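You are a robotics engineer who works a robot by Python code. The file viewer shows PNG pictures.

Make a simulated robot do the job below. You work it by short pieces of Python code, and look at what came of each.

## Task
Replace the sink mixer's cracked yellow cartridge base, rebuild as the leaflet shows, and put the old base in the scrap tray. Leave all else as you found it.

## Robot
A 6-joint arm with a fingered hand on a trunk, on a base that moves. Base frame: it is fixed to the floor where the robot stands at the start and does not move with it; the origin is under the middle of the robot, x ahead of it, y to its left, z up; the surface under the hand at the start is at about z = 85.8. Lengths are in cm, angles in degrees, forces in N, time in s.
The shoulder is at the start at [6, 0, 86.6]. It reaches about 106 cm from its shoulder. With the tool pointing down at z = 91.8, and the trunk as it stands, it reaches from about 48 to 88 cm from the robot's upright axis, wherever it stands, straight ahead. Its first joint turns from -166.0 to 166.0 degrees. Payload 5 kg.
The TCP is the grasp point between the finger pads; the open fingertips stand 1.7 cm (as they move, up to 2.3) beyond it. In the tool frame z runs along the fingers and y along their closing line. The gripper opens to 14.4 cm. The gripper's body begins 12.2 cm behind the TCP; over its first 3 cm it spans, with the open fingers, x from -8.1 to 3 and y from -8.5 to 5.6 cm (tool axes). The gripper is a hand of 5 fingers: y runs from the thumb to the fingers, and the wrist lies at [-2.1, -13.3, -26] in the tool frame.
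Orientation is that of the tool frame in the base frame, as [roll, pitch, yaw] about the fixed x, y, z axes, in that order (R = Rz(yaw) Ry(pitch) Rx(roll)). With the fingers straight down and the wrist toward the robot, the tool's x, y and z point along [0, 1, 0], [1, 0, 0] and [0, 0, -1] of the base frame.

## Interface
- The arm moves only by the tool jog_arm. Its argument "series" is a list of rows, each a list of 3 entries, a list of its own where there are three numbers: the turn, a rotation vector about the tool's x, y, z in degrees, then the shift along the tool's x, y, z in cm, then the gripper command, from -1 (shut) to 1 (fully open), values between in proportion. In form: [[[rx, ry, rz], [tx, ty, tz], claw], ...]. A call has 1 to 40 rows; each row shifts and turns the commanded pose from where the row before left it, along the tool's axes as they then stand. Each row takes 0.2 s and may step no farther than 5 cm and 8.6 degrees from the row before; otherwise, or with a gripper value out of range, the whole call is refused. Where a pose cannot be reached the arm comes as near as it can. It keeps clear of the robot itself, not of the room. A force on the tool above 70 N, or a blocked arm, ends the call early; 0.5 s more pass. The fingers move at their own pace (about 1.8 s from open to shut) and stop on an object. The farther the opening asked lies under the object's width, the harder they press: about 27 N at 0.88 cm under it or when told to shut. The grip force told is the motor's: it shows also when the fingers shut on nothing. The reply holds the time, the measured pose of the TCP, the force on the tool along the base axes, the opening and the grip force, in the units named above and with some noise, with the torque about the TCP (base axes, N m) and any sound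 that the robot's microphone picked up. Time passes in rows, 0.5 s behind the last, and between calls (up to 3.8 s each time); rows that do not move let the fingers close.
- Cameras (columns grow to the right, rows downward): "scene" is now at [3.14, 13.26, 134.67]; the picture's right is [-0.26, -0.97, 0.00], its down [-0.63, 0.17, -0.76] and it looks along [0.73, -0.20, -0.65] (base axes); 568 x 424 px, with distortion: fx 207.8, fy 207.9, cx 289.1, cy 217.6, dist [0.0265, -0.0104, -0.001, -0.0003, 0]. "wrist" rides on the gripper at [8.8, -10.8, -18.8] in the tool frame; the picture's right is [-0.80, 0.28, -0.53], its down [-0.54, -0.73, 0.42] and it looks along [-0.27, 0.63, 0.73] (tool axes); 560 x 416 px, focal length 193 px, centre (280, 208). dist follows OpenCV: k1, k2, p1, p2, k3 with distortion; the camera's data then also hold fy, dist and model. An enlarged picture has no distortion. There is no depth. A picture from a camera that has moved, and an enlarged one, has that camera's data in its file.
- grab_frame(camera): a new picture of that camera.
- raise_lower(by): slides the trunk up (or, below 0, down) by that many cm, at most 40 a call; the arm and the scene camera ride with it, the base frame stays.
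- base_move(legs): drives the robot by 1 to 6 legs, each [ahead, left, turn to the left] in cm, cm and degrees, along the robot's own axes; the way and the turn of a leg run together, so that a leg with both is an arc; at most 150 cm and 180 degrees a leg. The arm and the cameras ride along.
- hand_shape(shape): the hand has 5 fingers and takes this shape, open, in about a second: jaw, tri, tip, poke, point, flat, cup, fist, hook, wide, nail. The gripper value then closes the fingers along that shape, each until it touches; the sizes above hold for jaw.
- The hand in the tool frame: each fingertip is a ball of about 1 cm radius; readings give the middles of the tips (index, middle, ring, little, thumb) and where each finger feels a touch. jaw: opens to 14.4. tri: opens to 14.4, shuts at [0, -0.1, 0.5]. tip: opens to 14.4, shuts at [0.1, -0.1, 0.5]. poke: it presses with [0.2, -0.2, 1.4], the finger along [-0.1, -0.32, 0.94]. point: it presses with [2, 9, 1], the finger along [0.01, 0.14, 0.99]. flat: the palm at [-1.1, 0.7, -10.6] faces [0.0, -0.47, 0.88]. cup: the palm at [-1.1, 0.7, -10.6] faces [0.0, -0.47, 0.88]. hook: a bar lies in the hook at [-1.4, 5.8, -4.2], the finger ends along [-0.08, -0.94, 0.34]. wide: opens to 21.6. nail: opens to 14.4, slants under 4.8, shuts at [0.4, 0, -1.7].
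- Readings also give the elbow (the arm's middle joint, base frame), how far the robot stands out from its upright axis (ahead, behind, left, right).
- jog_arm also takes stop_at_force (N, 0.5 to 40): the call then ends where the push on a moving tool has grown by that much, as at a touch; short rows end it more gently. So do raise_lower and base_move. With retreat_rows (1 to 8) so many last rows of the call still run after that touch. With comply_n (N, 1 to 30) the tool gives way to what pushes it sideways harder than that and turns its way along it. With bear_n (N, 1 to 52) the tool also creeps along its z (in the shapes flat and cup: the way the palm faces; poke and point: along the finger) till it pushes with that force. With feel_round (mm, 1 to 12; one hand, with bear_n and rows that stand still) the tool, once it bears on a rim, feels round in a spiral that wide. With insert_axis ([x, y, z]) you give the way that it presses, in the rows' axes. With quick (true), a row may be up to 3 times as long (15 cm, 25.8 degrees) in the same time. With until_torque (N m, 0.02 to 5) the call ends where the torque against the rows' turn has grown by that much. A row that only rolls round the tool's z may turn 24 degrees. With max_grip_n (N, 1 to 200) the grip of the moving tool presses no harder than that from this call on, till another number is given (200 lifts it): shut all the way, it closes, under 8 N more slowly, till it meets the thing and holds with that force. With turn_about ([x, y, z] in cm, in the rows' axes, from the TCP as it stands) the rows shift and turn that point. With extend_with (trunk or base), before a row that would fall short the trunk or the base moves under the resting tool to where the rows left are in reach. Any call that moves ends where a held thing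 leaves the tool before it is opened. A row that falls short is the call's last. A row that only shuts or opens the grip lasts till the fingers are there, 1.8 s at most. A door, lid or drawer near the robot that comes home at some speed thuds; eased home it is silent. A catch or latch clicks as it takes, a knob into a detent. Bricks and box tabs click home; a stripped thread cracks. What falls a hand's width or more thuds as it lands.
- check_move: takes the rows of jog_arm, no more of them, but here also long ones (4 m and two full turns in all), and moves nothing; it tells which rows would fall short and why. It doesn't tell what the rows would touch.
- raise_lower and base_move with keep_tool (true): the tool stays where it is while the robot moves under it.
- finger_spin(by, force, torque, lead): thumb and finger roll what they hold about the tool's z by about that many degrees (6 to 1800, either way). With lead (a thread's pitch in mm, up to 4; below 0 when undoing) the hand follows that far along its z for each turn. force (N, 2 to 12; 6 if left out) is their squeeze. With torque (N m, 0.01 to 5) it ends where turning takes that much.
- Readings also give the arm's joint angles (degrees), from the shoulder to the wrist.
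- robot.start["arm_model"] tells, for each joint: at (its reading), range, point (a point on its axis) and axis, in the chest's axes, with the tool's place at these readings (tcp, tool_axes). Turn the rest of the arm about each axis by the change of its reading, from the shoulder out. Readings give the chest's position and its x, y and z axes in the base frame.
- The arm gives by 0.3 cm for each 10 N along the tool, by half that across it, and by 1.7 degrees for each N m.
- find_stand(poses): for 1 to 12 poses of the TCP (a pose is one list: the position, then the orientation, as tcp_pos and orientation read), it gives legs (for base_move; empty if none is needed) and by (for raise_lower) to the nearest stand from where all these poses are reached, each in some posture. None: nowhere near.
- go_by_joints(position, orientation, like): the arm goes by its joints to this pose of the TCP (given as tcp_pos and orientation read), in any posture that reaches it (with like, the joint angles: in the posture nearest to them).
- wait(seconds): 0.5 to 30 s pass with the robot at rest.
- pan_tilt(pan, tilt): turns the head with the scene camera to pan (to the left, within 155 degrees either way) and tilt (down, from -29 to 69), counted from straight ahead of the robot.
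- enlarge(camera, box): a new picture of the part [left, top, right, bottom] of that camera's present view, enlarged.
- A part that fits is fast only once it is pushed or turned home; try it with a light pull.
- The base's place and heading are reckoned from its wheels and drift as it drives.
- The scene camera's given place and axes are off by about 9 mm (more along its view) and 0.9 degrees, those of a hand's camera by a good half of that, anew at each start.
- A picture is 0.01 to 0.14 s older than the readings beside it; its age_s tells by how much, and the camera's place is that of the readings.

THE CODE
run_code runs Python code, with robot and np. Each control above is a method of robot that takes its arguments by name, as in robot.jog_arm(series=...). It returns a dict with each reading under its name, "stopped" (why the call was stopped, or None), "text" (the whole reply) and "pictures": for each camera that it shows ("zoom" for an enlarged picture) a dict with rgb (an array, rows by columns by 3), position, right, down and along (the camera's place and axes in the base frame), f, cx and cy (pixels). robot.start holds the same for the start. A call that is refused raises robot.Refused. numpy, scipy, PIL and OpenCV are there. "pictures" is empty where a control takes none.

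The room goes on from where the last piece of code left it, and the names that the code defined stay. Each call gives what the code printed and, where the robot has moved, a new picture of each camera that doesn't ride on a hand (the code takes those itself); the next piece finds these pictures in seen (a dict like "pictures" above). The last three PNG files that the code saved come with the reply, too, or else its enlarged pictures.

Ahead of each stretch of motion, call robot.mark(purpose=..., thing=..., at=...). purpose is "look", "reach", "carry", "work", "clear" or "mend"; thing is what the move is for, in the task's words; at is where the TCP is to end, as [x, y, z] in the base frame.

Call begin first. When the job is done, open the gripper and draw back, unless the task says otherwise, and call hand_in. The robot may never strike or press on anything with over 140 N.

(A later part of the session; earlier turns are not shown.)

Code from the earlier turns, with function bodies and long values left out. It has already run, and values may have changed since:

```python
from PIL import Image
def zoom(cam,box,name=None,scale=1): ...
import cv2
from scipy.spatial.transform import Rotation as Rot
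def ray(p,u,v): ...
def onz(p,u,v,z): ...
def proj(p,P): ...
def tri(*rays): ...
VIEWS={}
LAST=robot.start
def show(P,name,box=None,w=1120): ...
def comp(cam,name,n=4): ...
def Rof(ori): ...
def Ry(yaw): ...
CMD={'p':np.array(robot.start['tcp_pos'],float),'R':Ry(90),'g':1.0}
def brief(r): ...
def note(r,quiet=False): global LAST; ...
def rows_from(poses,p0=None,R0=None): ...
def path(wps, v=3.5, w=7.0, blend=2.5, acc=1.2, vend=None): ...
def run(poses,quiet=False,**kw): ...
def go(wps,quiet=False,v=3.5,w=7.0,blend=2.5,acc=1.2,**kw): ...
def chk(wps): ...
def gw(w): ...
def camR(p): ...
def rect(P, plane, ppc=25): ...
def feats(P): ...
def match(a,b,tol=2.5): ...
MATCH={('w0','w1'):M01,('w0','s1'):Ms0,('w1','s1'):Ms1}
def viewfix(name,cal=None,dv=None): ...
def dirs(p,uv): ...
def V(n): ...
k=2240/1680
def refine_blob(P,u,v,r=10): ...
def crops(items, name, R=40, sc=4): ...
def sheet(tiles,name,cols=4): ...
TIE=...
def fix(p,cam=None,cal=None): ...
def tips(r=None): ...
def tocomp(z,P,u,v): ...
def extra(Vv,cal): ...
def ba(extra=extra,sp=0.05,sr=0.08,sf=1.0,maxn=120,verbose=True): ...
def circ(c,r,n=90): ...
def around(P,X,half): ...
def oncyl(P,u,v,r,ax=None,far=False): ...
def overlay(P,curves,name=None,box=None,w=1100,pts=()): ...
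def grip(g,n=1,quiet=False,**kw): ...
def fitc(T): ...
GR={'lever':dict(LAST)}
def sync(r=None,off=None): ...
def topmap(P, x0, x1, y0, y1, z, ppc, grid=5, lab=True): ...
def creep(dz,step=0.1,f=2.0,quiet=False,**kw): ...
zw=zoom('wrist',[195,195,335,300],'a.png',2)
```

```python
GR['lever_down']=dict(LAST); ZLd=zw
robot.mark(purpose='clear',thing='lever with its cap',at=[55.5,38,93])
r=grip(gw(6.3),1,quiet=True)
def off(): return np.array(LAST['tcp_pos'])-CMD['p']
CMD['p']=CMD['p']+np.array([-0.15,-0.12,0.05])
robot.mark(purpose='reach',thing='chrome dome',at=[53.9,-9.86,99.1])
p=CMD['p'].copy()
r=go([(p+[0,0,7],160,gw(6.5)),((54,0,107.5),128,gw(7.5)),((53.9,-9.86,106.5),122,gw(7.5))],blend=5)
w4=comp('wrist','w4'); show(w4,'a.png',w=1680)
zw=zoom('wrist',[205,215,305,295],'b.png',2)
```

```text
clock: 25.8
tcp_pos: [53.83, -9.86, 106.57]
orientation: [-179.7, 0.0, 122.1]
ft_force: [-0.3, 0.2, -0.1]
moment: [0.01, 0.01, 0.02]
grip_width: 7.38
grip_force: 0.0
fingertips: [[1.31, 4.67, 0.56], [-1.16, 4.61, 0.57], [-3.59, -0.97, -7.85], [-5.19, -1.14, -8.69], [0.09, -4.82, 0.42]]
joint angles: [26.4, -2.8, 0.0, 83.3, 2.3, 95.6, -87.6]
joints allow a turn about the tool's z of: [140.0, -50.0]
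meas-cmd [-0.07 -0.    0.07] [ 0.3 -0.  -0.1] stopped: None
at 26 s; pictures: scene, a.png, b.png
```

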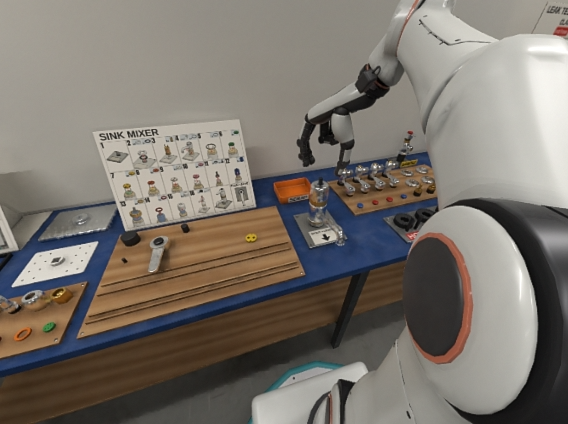

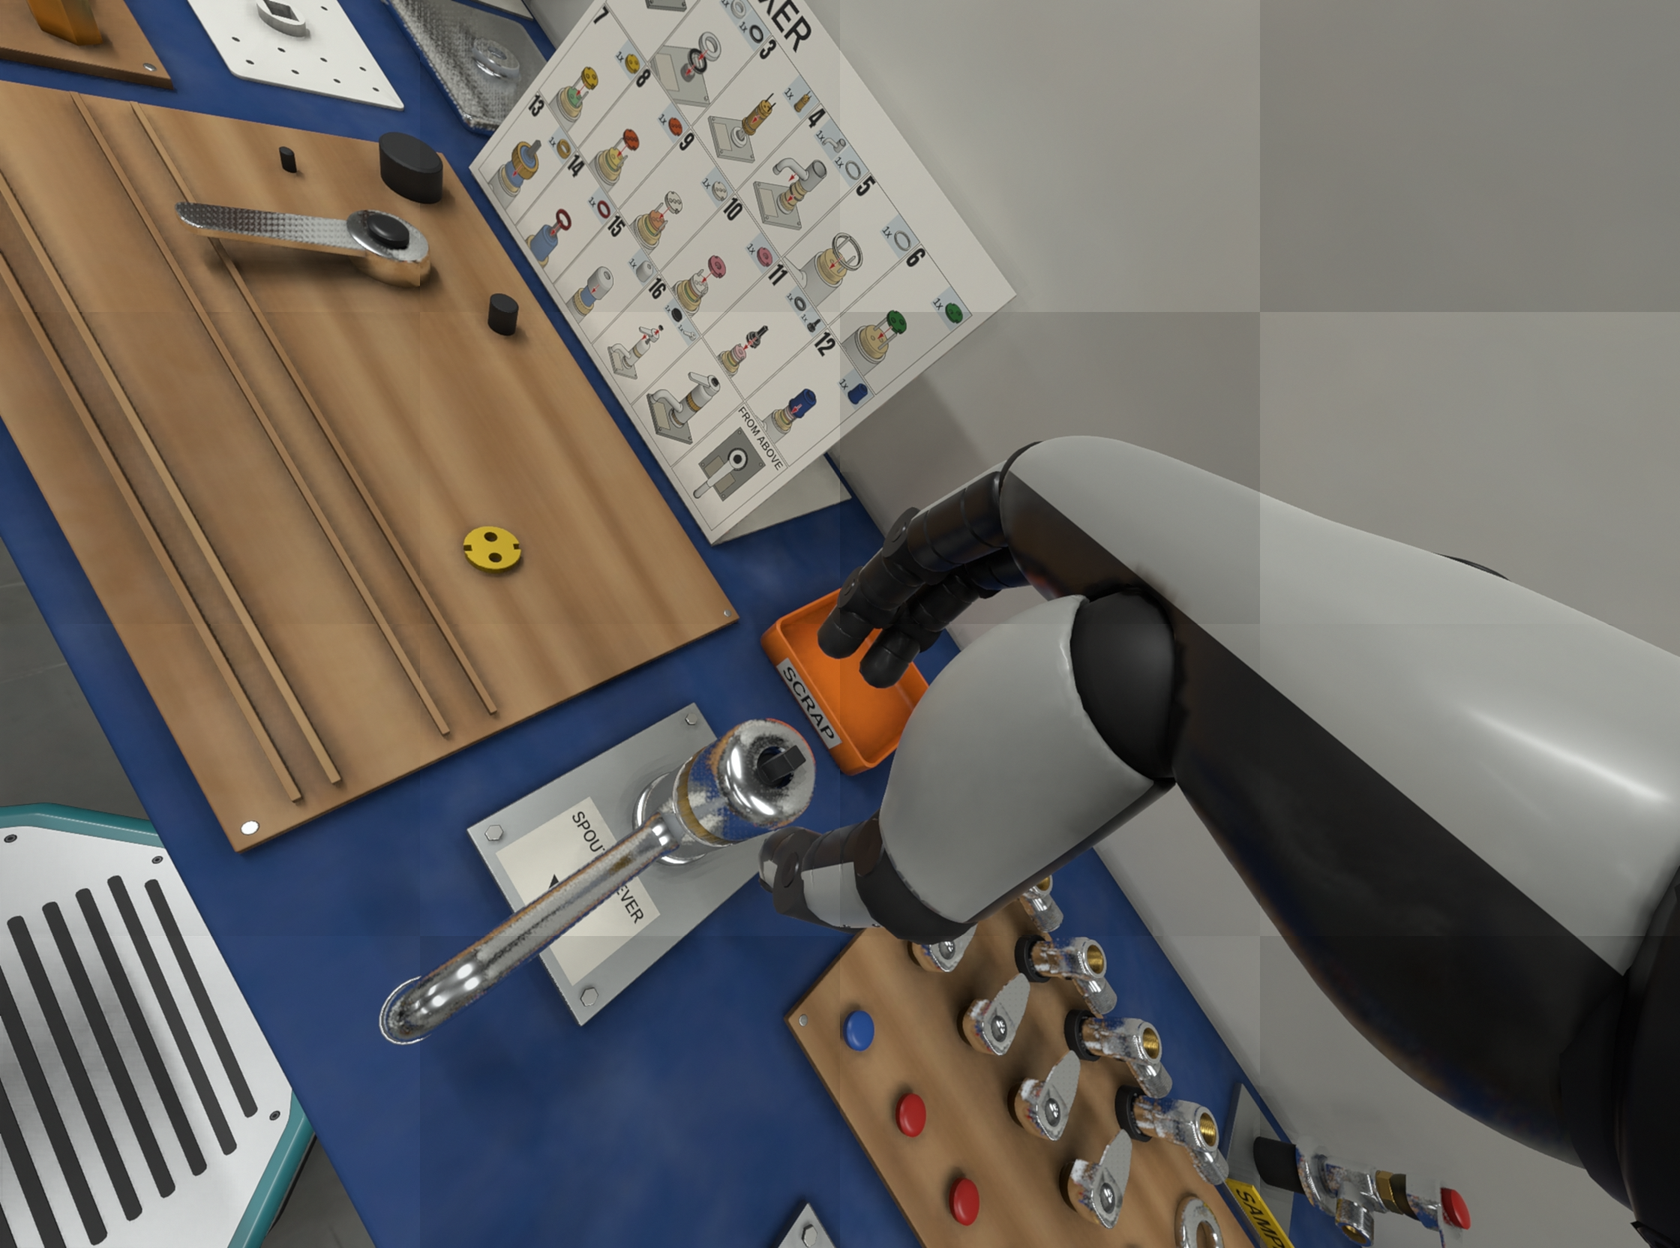

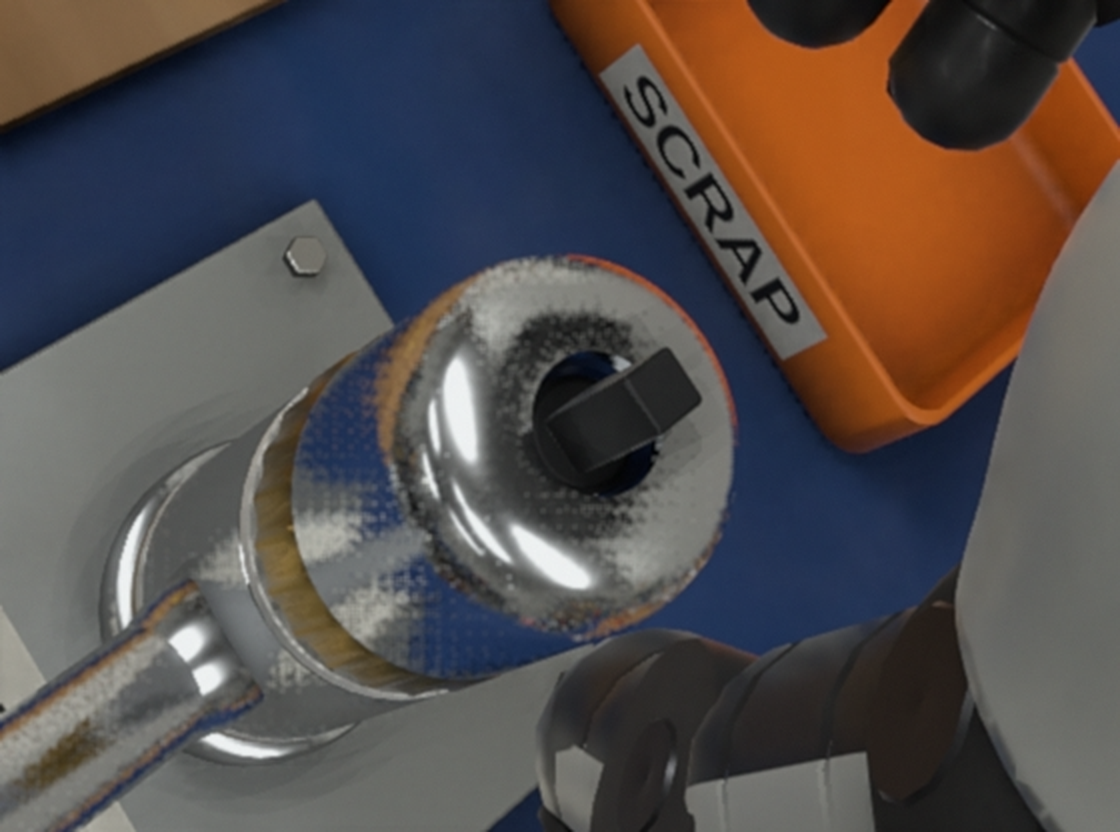

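```python
for a,b in [('w1','w4'),('w2','w4'),('w0','w4'),('w4','s2')]:
    MATCH[(a,b)]=match(a,b,1.5); print(a,b,len(MATCH[(a,b)]))
TIE['FR']['w4']=(250*k,828*k)
sheet(crops([('w4',[36.34,0.95,85.9]),('w4',[65.8,2.05,85.9])],'',R=30,sc=5),'c.png',2)
del TIE['FR']['w4']
ba(sf=0.01)
zw4=zoom('wrist',[240,235,290,275],'a.png',2); zs4=zoom('scene',[300,168,342,200],'b.png',2)
```

```text
w1 w4 763
w2 w4 340
w0 w4 539
w4 s2 370
cost 1995.081063263623
wrist [ 0.17  0.32  0.01 -0.1  -0.32 -0.12  0.  ] +- [0.08 0.1  0.13 0.09 0.09 0.12 0.01]
scene [ 0.52 -0.45  4.11  0.24 -0.42  0.2   0.  ] +- [0.18 0.11 0.2  0.09 0.13 0.12 0.01]
{('w0', 'w1'): 0.18, ('w0', 's1'): 0.15, ('w1', 's1'): 0.19, ('w0', 'w2'): 0.5, ('w1', 'w2'): 0.32, ('w2', 's2'): 0.4, ('w1', 's2'): 0.15, ('w0', 's2'): 0.14, ('w2', 'w3'): 0.13, ('w1', 'w3'): 0.35, ('w3', 's2'): 0.38, ('w1', 'w4'): 0.14, ('w2', 'w4'): 0.19, ('w0', 'w4'): 0.14, ('w4', 's2'): 0.13}
s1 [-0.02 -0.01  0.    0.   -0.    0.  ]
s2 [ 0.02  0.   -0.   -0.   -0.   -0.  ]
w0 [0.02 0.04 0.   0.01 0.13 0.08]
w1 [-0.02 -0.02  0.02  0.05 -0.14  0.03]
w2 [ 0.01  0.05 -0.01  0.08 -0.02  0.03]
w3 [ 0.02 -0.    0.1  -0.04  0.01 -0.08]
w4 [-0.02 -0.05 -0.11 -0.01  0.06 -0.06]
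[-0.42  0.47 -0.28  0.42  0.88 -0.09  0.29 -0.13 -0.38  0.58 -0.01  0.28 -0.83 -0.39  0.14 -0.19  0.19 -0.29  0.3   0.25  0.32 -0.66  0.34  0.29
  0.25 -0.01  0.5  -0.47  0.14 -1.05]
at 26 s; pictures: c.png, a.png, b.png
```

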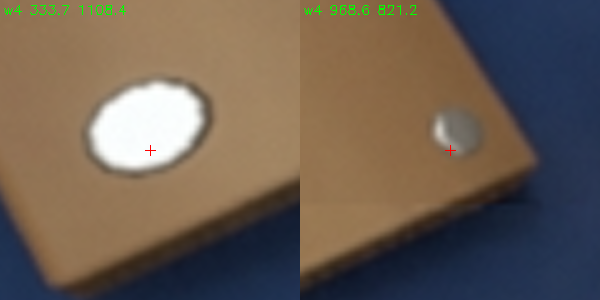

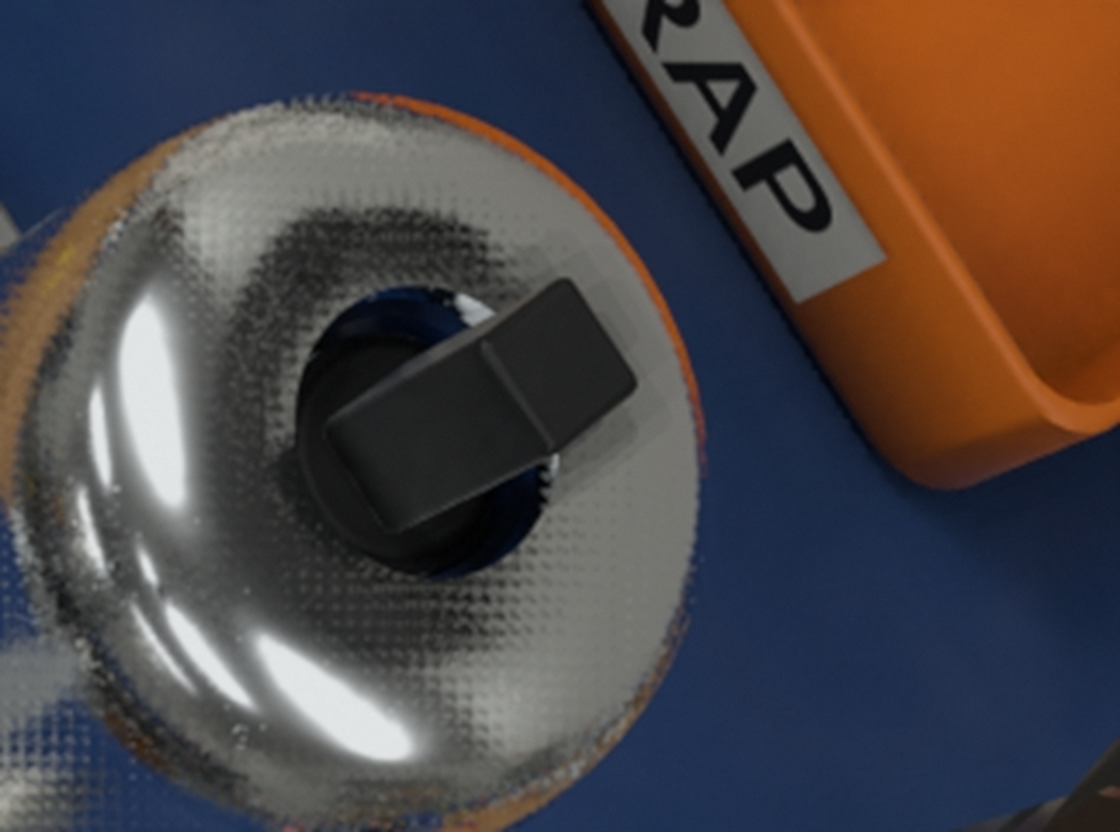

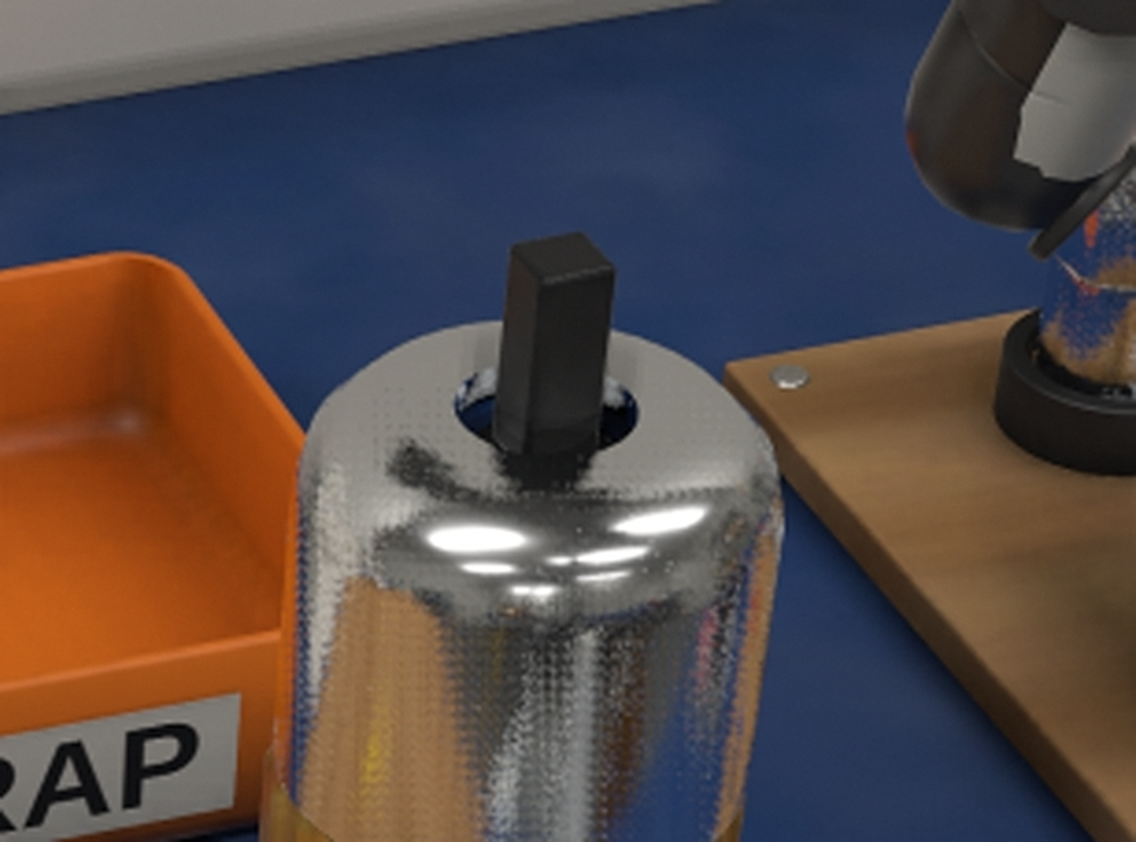

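```python
TIE['FR']['w4']=(333.4,1103.8);TIE['BR']['w4']=(970.0,817.3)
w3c=V('w3')
ba(sf=0.01,sr=0.12)
A=fix(zw4,'wrist');B=fix(zs4,'scene')
X,e=tri(ray(A,560/2,364/2),ray(B,562/2,257/2));print('stem top',X,e)
C=np.array([onz(A,u/2,v/2,X[2]) for u,v in [(485,343),(566,277),(638,385),(551,450)]]);print(C)
for i in range(4):
    d=C[(i+1)%4]-C[i];print(np.linalg.norm(d).round(2),np.degrees(np.arctan2(d[1],d[0])).round(1))
r=go([((53.93,-9.86,99.05),122,gw(6.8))],v=2.0)
r=grip(-1,3,max_grip_n=15)
def touchc(r=None):
    r=r or LAST;T=[t for t in r['touch'] if t is not None and not isinstance(t,str)]
    T=np.array(r['tcp_pos'])+Rof(r['orientation']).apply(np.array(T,float))
    if len(T)<3: return T.mean(0),np.linalg.norm(T[0]-T[-1])/2
    return fitc(T[[0,1,1,1,2]])
print(LAST['touch']);print(fitc(tips()),touchc())
zw=zoom('wrist',[215,195,335,295],'a.png',2)
```

```text
cost 1992.2203027981968
wrist [ 0.16  0.3  -0.02 -0.11 -0.32 -0.11  0.  ] +- [0.08 0.1  0.13 0.1  0.1  0.12 0.01]
scene [ 0.53 -0.44  4.06  0.23 -0.43  0.21  0.  ] +- [0.18 0.11 0.19 0.11 0.15 0.13 0.01]
{('w0', 'w1'): 0.19, ('w0', 's1'): 0.14, ('w1', 's1'): 0.19, ('w0', 'w2'): 0.5, ('w1', 'w2'): 0.33, ('w2', 's2'): 0.4, ('w1', 's2'): 0.15, ('w0', 's2'): 0.15, ('w2', 'w3'): 0.11, ('w1', 'w3'): 0.37, ('w3', 's2'): 0.4, ('w1', 'w4'): 0.13, ('w2', 'w4'): 0.19, ('w0', 'w4'): 0.13, ('w4', 's2'): 0.12}
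s1 [-0.02 -0.01  0.    0.01 -0.    0.  ]
s2 [ 0.02  0.   -0.   -0.   -0.    0.  ]
w0 [0.02 0.04 0.02 0.03 0.17 0.09]
w1 [-0.02 -0.03  0.02  0.06 -0.16  0.03]
w2 [ 0.01  0.05 -0.01  0.09 -0.03  0.04]
w3 [ 0.02  0.    0.09 -0.04  0.   -0.08]
w4 [-0.02 -0.05 -0.12 -0.01  0.07 -0.07]
[-0.53  0.5  -0.24  0.87  0.67  0.09  0.4  -0.1   0.27 -0.92 -0.4   0.46 -0.06  0.32 -0.8  -0.43  0.19 -0.14  0.21 -0.11  0.39  0.29 -0.15 -0.34
  0.41 -0.59  0.18  0.25  0.21  0.    0.4  -0.48  0.14 -1.08]
stem top [ 54.34  -9.9  102.55] [0.05404730459664702, 0.05404730459665283]
[[ 53.97  -9.47 102.55]
 [ 54.75  -9.4  102.55]
 [ 54.81 -10.25 102.55]
 [ 53.99 -10.28 102.55]]
0.79 5.5
0.86 -86.1
0.82 -177.8
0.81 91.7
clock: 27.5
tcp_pos: [53.91, -9.82, 99.1]
orientation: [-179.7, 0.0, 122.1]
ft_force: [-0.2, -1.0, -0.3]
moment: [0.01, 0.01, 0.05]
grip_width: 6.87
grip_force: 0.0
fingertips: [[1.29, 4.42, 0.55], [-1.27, 4.52, 0.61], [-3.59, -0.97, -7.85], [-5.09, -1.23, -8.79], [0.05, -4.58, 0.39]]
joint angles: [26.3, -4.6, 0.0, 95.8, 8.5, 83.9, -88.7]
joints allow a turn about the tool's z of: [160.0, -60.0]
meas-cmd [-0.02  0.04  0.05] [ 0.3 -0.  -0.1] stopped: None
clock: 29.6
tcp_pos: [54.08, -9.82, 99.14]
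orientation: [-179.8, 0.0, 122.1]
ft_force: [0.7, 1.0, 0.3]
mean force: [0.53, 0.49, -0.16]
moment: [0.01, -0.03, -0.03]
grip_width: 4.53
grip_force: 14.9
fingertips: [[1.33, 3.11, 0.58], [-1.2, 3.17, 0.6], [-3.56, -0.91, -8.92], [-5.1, -0.96, -9.83], [-0.01, -3.53, 0.4]]
touch: [[1.12, 2.36, 0.6], [-1.01, 2.51, 0.6], -, -, [-0.1, -2.7, 0.41]]
joint angles: [26.3, -4.6, 0.0, 95.8, 8.6, 83.8, -88.6]
joints allow a turn about the tool's z of: [160.0, -60.0]
meas-cmd [0.15 0.04 0.09] [ 0.2 -0.  -0.1] stopped: None
[[1.12, 2.36, 0.6], [-1.01, 2.51, 0.6], None, None, [-0.1, -2.7, 0.41]]
(array([54.02, -9.87]), np.float64(3.4551196170328664)) (array([54.13, -9.93]), np.float64(2.681090876270099))
at 30 s; pictures: scene, a.png
```

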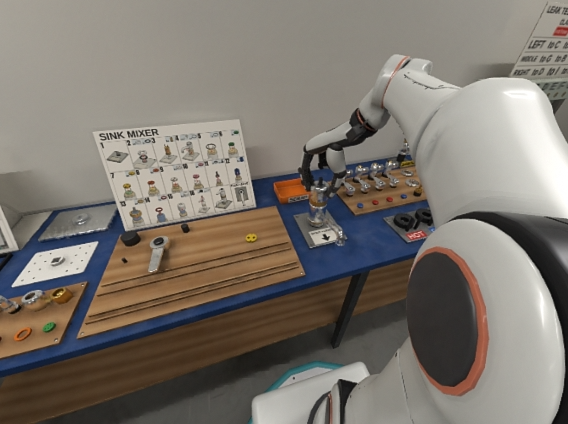

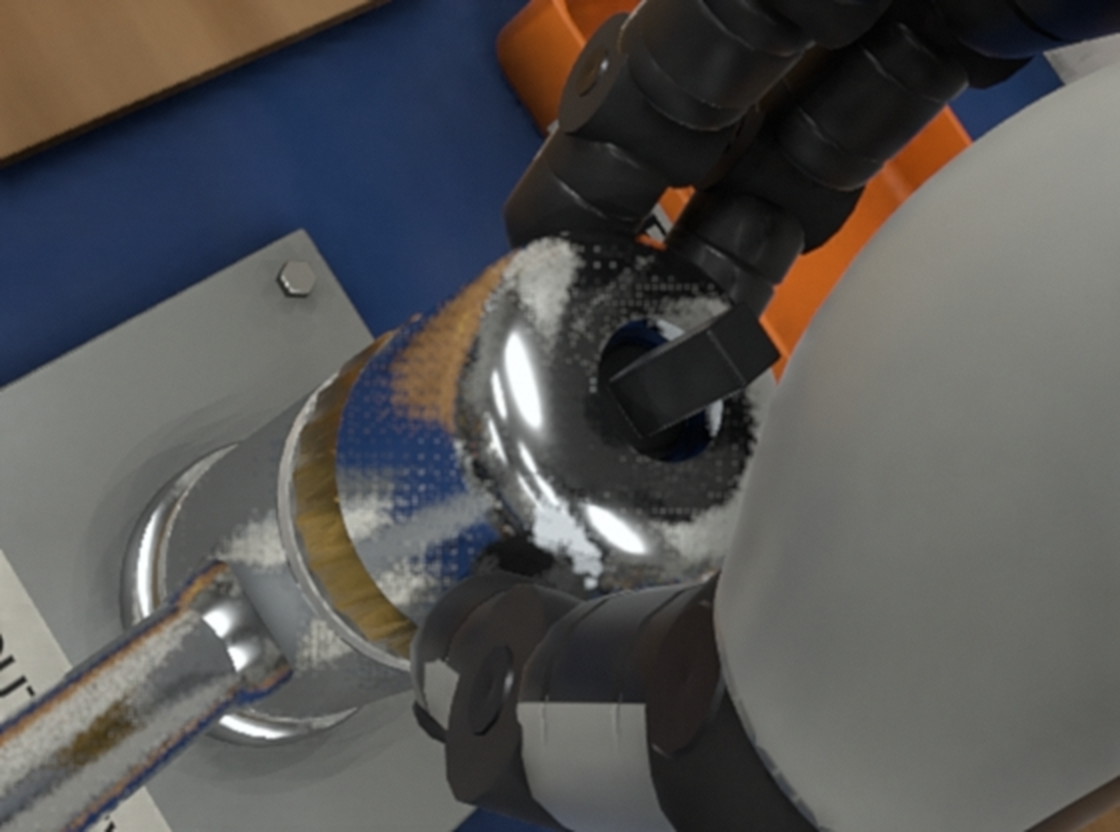

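```python
GR['dome']=dict(LAST); ZD=zw
X,e=tri(ray(A,560/2,364/2),ray(B,562/2,257/2),ray(fix(zw,'wrist'),743/2,344/2));print('stem top',X,e)
robot.mark(purpose='work',thing='chrome dome',at=[54.0,-9.86,107.2])
p=CMD['p'].copy()
poses=[(p+[0.05*min(1,z_),0,z_],CMD['R'],-1) for z_ in (0.2,0.5,0.9,1.5,2.4,3.6,5,6.3,7.4,8.1)]
r=run(poses,stop_at_force=25)
z=zoom('scene',[280,145,365,215],'b.png',2);zw=zoom('wrist',[195,195,335,300],'a.png',2)
```

```text
stem top [ 54.24  -9.84 102.58] [0.10421721468899303, 0.06494557724549262, 0.12065092416383207]
clock: 33.5
tcp_pos: [53.93, -9.89, 107.24]
orientation: [-179.7, 0.0, 122.1]
ft_force: [-0.9, 0.1, -0.9]
moment: [-0.04, 0.03, 0.01]
grip_width: 4.48
grip_force: 15.2
fingertips: [[1.18, 3.05, 0.57], [-1.2, 3.17, 0.6], [-3.64, -0.74, -9.33], [-5.2, -0.81, -10.01], [-0.01, -3.53, 0.4]]
touch: [[1.03, 2.39, 0.63], [-1.06, 2.51, 0.58], -, -, [-0.13, -2.71, 0.43]]
joint angles: [26.2, -2.3, 0.0, 81.9, 1.8, 96.6, -87.4]
joints allow a turn about the tool's z of: [140.0, -50.0]
heard: pop
meas-cmd [-0.05 -0.03  0.09] [ 0.3 -0.  -0.1] stopped: None
at 34 s; pictures: scene, b.png, a.png
```

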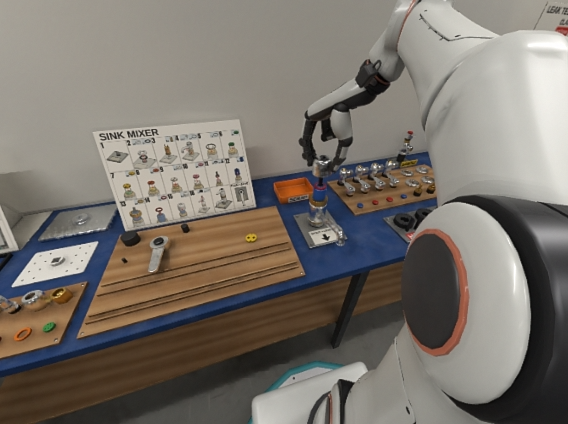

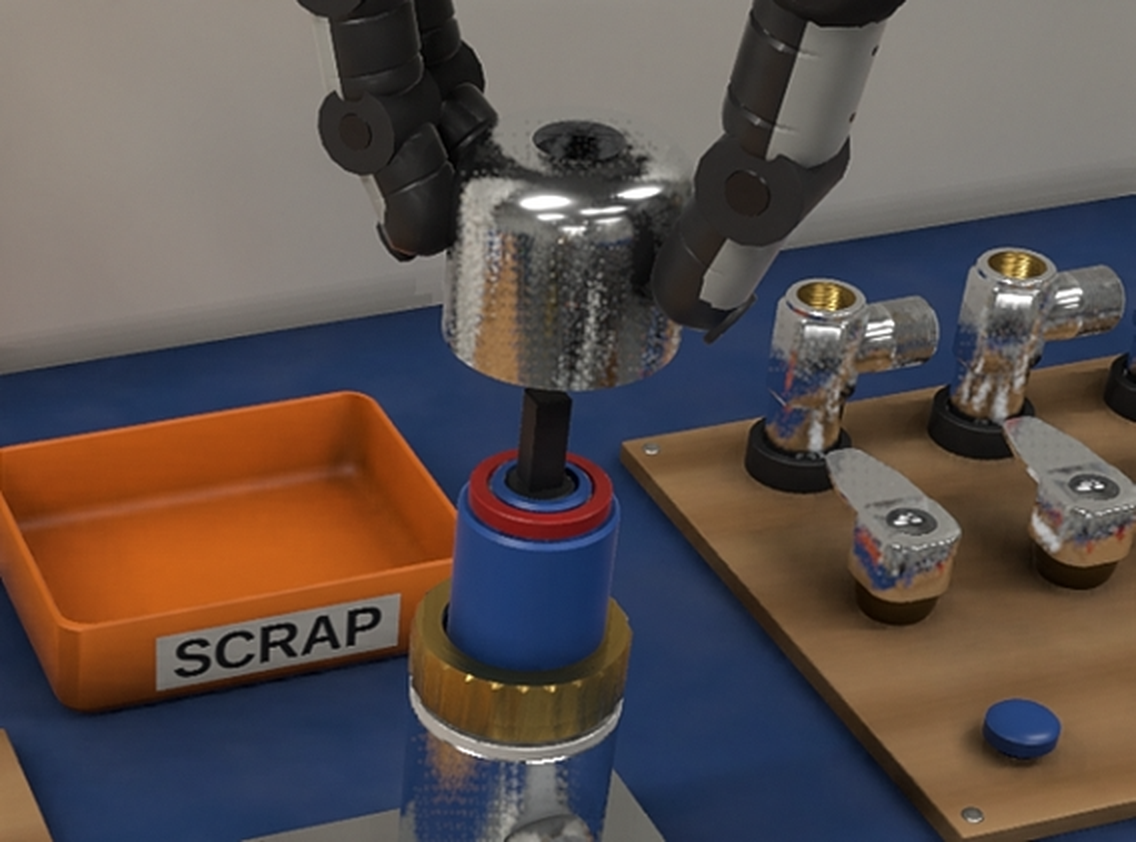

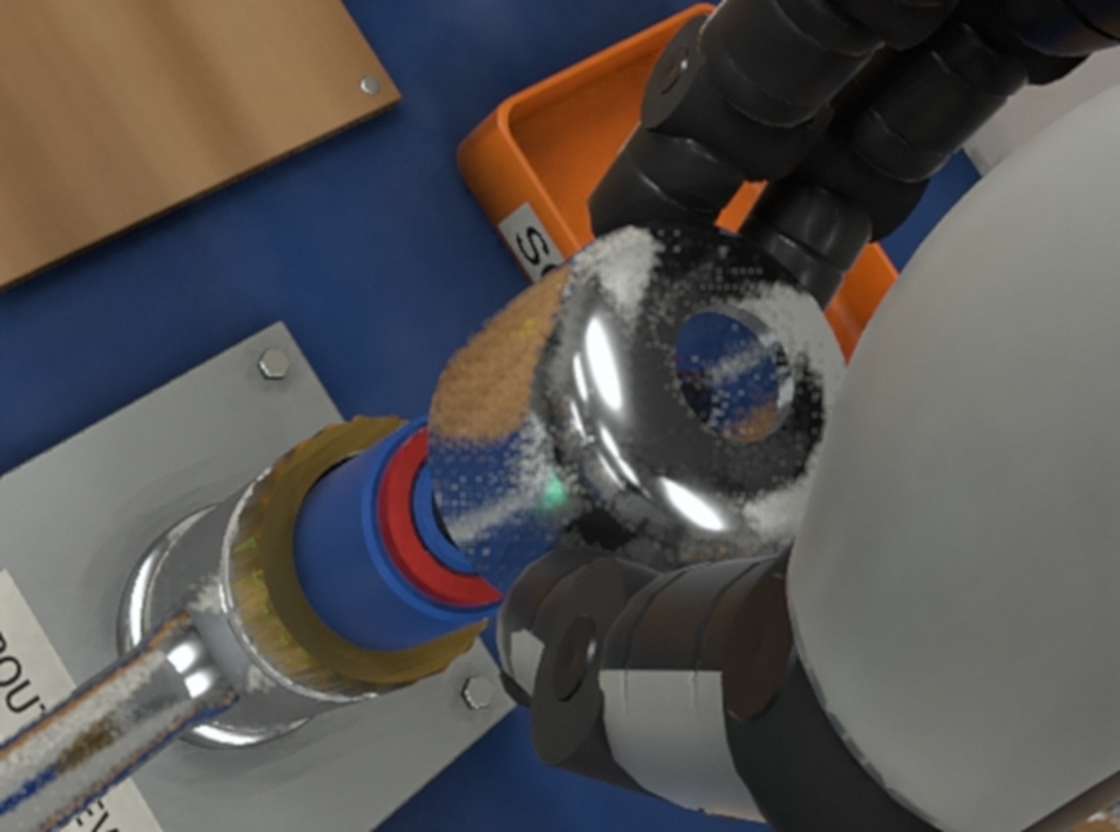

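```python
zs5=zoom('scene',[298,168,346,204]); zw5=zw
robot.mark(purpose='carry',thing='chrome dome',at=[52.5,29.5,88.8])
r=go([((54,-2,107.6),122,None),((52.5,29.5,96),122,None),((52.5,29.5,89.3),122,None)],blend=5)
r=creep(-0.9,0.1,2.0)
zw=zoom('wrist',[195,195,335,300],'a.png',2)
Image.fromarray(zs5['rgb']).resize((1136,842),Image.LANCZOS).save('b.png')
```

```text
clock: 37.9
tcp_pos: [52.52, 29.54, 89.31]
orientation: [-179.7, 0.1, 122.1]
ft_force: [0.3, 0.1, -0.8]
moment: [0.01, 0.0, -0.03]
grip_width: 4.49
grip_force: 15.5
fingertips: [[1.18, 3.05, 0.57], [-1.2, 3.17, 0.6], [-3.64, -0.74, -9.33], [-5.2, -0.81, -10.01], [-0.01, -3.53, 0.4]]
touch: [[1.05, 2.37, 0.57], [-1.2, 2.53, 0.55], -, -, [-0.14, -2.71, 0.42]]
joint angles: [-29.4, -4.4, 0.0, 109.2, -9.1, 44.8, -15.8]
joints allow a turn about the tool's z of: [130.0, -110.0]
meas-cmd [0.02 0.04 0.01] [ 0.3 -0.1 -0.1] stopped: None
clock: 40.2
tcp_pos: [52.57, 29.33, 88.71]
orientation: [-179.7, 0.0, 122.1]
ft_force: [0.3, 0.7, 0.1]
moment: [0.04, -0.01, -0.01]
grip_width: 4.47
grip_force: 15.3
shape: tri
fingertips: [[1.18, 3.05, 0.57], [-1.2, 3.17, 0.6], [-3.64, -0.74, -9.33], [-5.2, -0.81, -10.01], [-0.01, -3.53, 0.4]]
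touch: [[1.02, 2.47, 0.6], [-1.14, 2.47, 0.55], -, -, [-0.06, -2.67, 0.43]]
joint angles: [-29.3, -4.3, 0.0, 109.9, -8.6, 43.8, -15.8]
elbow: [6.73, 0.55, 122.56]
joints allow a turn about the tool's z of: [140.0, -110.0]
trunk travel left (down, up): [-27.5, 31.5]
robot x, y, heading: [0.24, -0.16, 0.2]
stands out: [61.1, 31.9, 35.4, 31.9]
chest position: [0.11, 0.11, 86.62]
chest axes: [[1.0, 0.0, -0.0005], [0.0, 1.0, -0.001], [0.0005, 0.001, 1.0]]
head pan, tilt: [-15.0, 40.8]
stopped in row 9: the force on the tool changed by as much as was asked; the commanded pose now lies on the row's line, as far along as the tool got
meas-cmd [ 0.07 -0.17  0.31] [ 0.3 -0.  -0.1] stopped: stopped in row 9: the force on the tool changed by as much as was asked; the commanded pose now lies on the row's line, as far along as the tool got
at 40 s; pictures: scene, a.png, b.png
```

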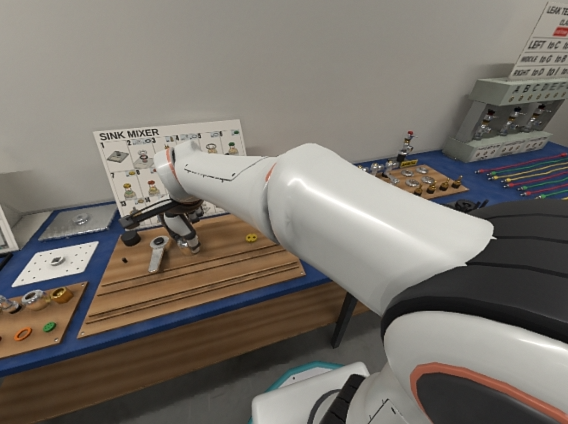

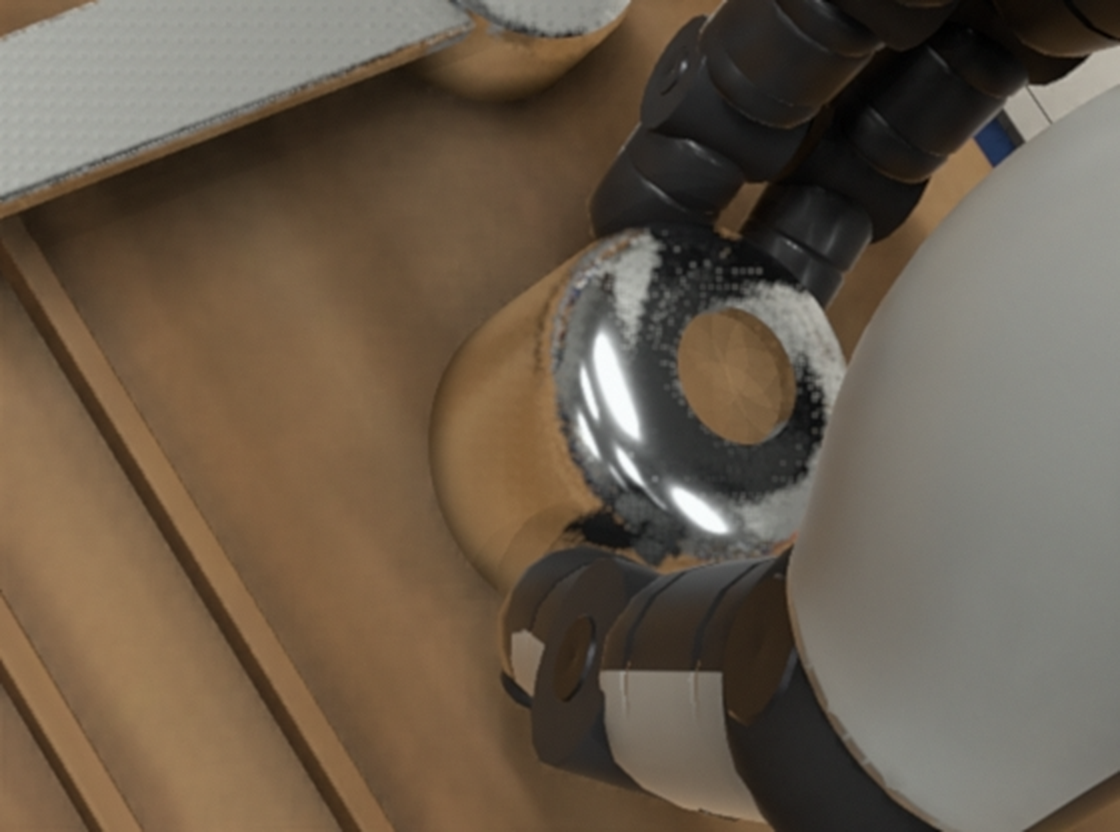

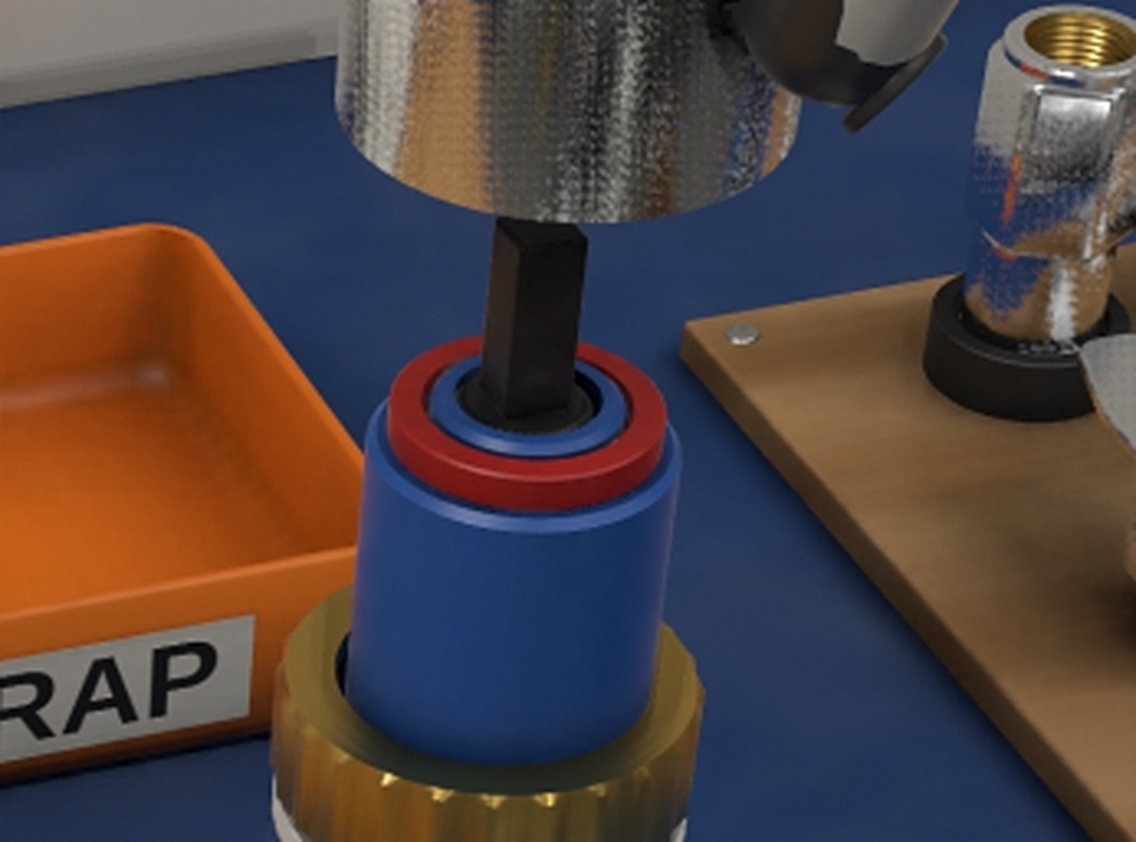

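```python
GR['dome_down']=dict(LAST); ZDd=zw
robot.mark(purpose='clear',thing='chrome dome',at=[52.5,29.5,95])
r=grip(gw(6.3),1,quiet=True)
robot.mark(purpose='reach',thing='red ring',at=[54.0,-9.88,101.0])
p=CMD['p'].copy()
r=go([(p+[0,0,7],122,gw(6.4)),((54,-1,106),122,gw(4.6)),((54.0,-9.88,105.6),122,gw(4.4))],blend=5)
zw6=zoom('wrist',[215,215,305,285],'a.png',2); zs6=zoom('scene',[296,166,350,206],'b.png',2)
s6=zoom('scene',[140,205,215,261],'c.png',2)
```

```text
clock: 46.1
tcp_pos: [54.12, -9.98, 105.68]
orientation: [-179.7, 0.0, 122.1]
ft_force: [-0.7, 0.2, -0.8]
moment: [-0.02, 0.0, 0.01]
grip_width: 4.59
grip_force: 0.0
fingertips: [[1.24, 3.22, 0.46], [-1.24, 3.31, 0.56], [-3.5, -1.0, -7.98], [-5.18, -1.26, -8.85], [0.03, -3.4, 0.4]]
joint angles: [26.4, -2.7, 0.0, 84.5, 3.1, 94.1, -87.7]
joints allow a turn about the tool's z of: [150.0, -60.0]
meas-cmd [ 0.12 -0.1   0.08] [ 0.3 -0.  -0.1] stopped: None
at 46 s; pictures: scene, a.png, b.png, c.png
```

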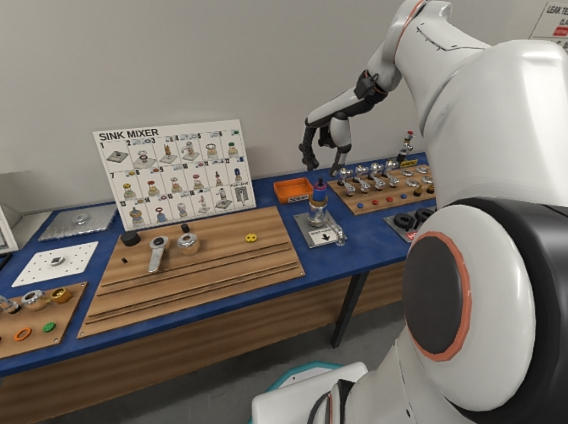

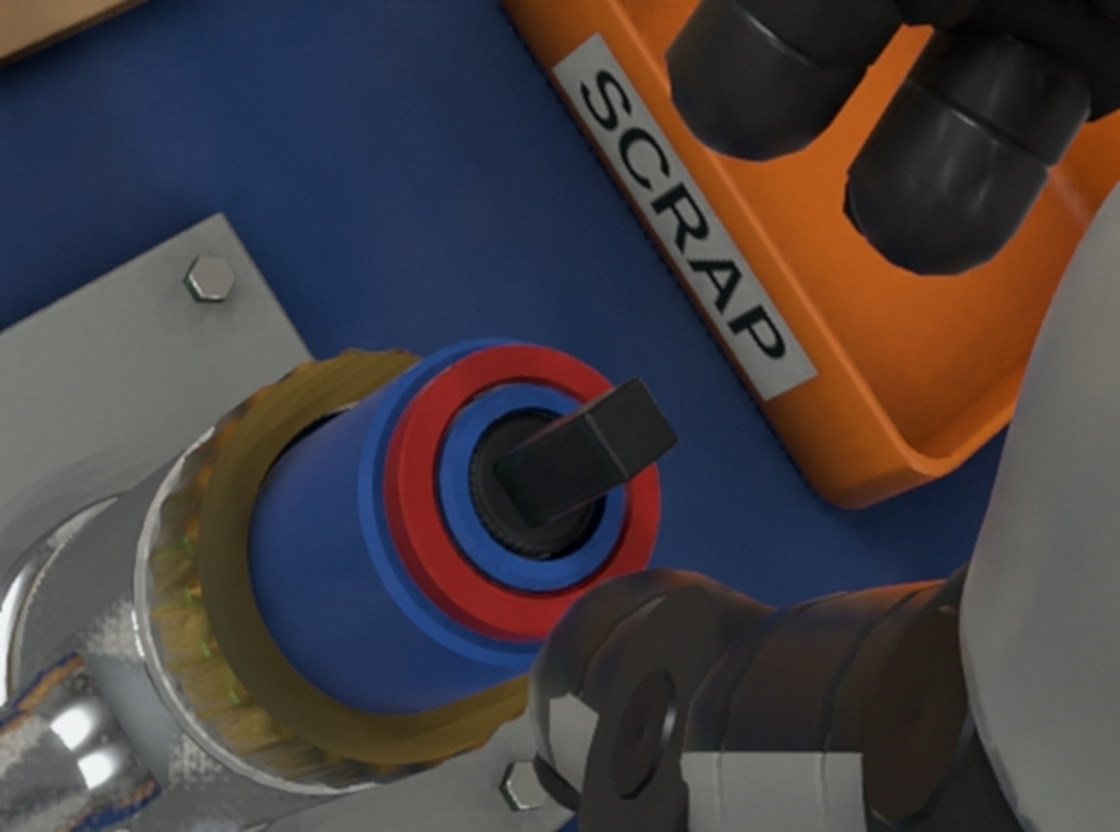

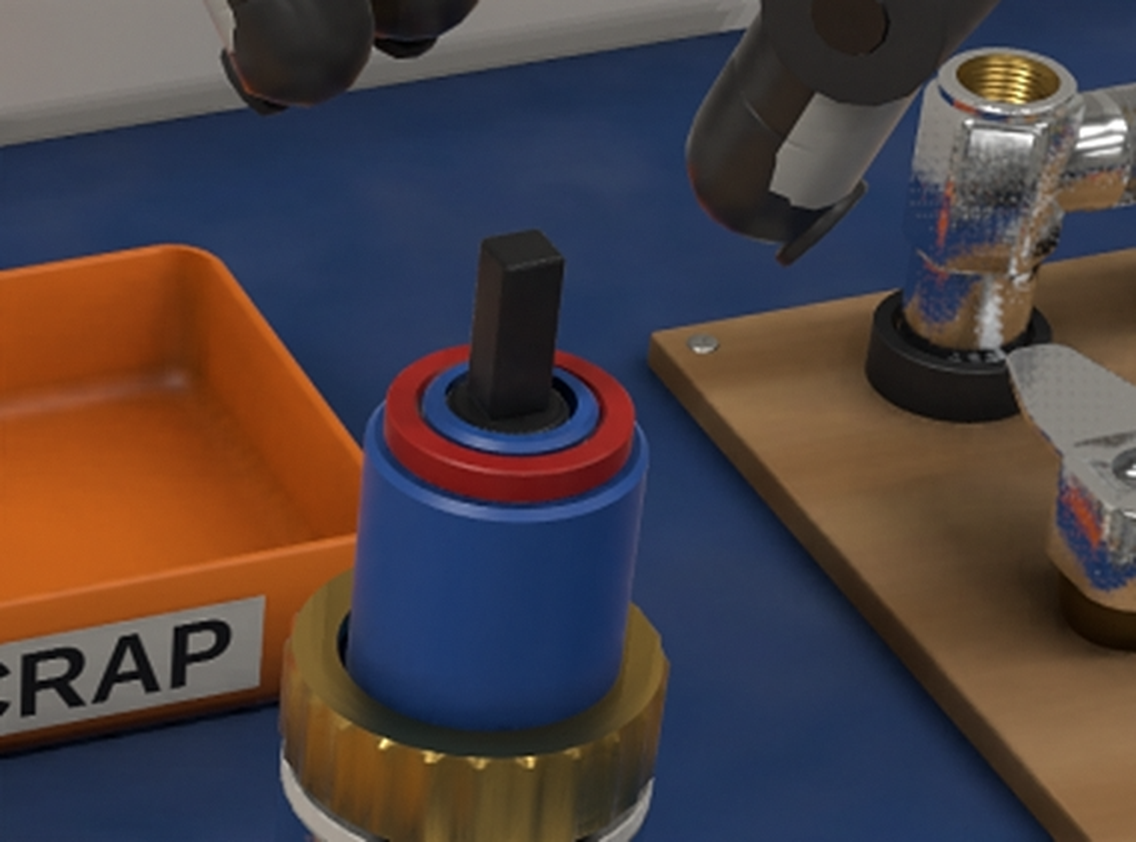

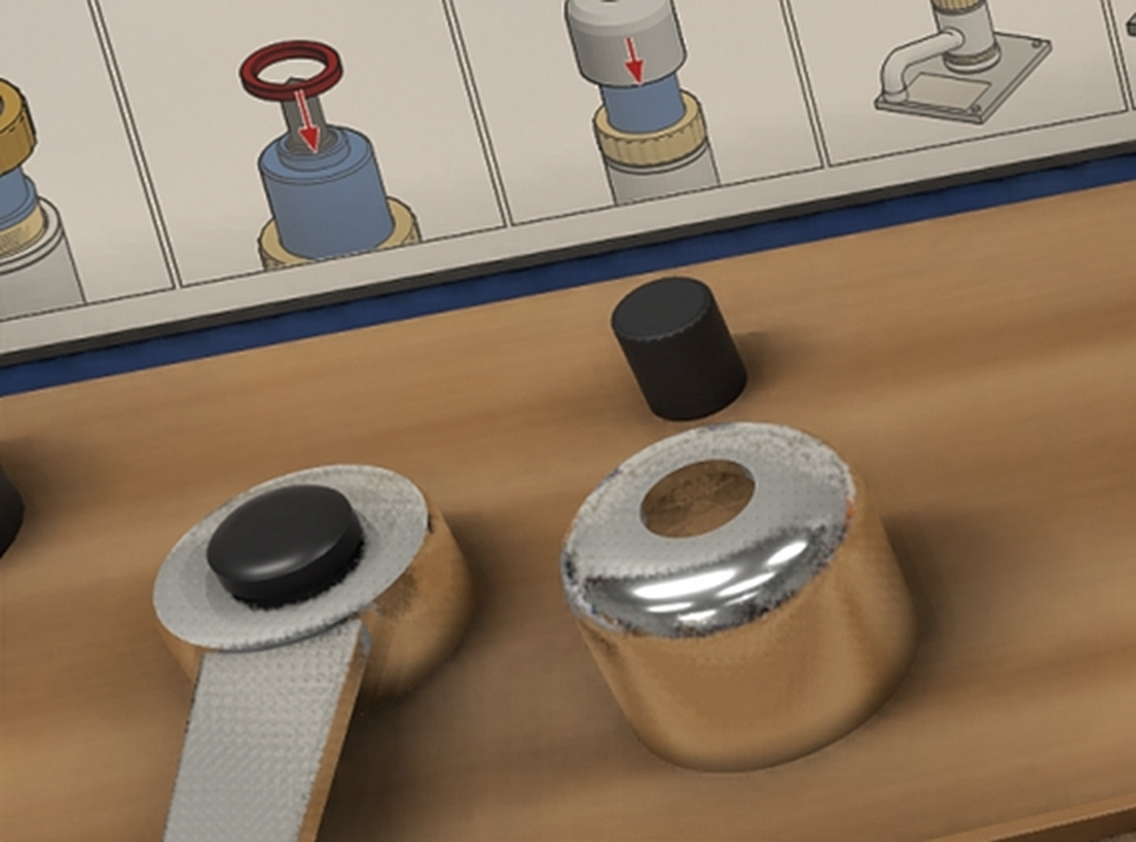

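```python
ms=[];Rs_=[]
for n in ('w0','w1','w2','w3','w4'):
    P=VIEWS[n];R=Rof(P['ori']);ms.append(R.inv().apply(P['position']-P['tcp']));Rs_.append(R.inv()*Rot.from_matrix(camR(P)))
print(np.array(ms));MP=np.mean(ms,0);MR=Rot.concatenate(Rs_).mean();print([(MR.inv()*r_).as_rotvec(degrees=True).round(2) for r_ in Rs_])
def intool(z,cal=None):
    q=dict(z);M=MR.as_matrix();q['position']=MP.copy();q['right'],q['down'],q['along']=M[:,0],M[:,1],M[:,2]
    return fix(q,'wrist',cal)
def sphere(P,c,r):
    d=np.array(c)-P['position'];L=np.linalg.norm(d);d/=L;a=np.cross(d,[0.3,0.2,1]);a/=np.linalg.norm(a);b=np.cross(d,a)
    t=np.linspace(0,2*np.pi,60)[:,None];return c+r*(np.cos(t)*a+np.sin(t)*b)
Pt=intool(zw6);ft=np.array(LAST['fingertips'])
overlay(Pt,[sphere(Pt,ft[i],0.9) for i in(0,1,4)],'a.png',w=1120)
Ps=fix(zs6,'scene');T=tips()
overlay(Ps,[sphere(Ps,T[i],0.9) for i in(0,1,4)]+[circ([54.0,-9.88,100.2],1.65)],'b.png',w=1136)
Pd=intool(ZD)
overlay(Pd,[circ([0,-0.03,-1.65],1.0),circ([0,-0.03,2.89],2.7)],'c.png',w=1120)
```

```text
[[  8.63 -10.78 -18.94]
 [  8.71 -10.76 -18.93]
 [  8.69 -10.88 -18.9 ]
 [  8.54 -10.81 -18.8 ]
 [  8.6  -10.77 -19.  ]]
[array([-0.03,  0.05,  0.04]), array([-0.05, -0.01,  0.03]), array([-0.08,  0.05, -0.02]), array([ 0.11, -0.03,  0.02]), array([ 0.06, -0.07, -0.08])]
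at 46 s; pictures: a.png, b.png, c.png
```

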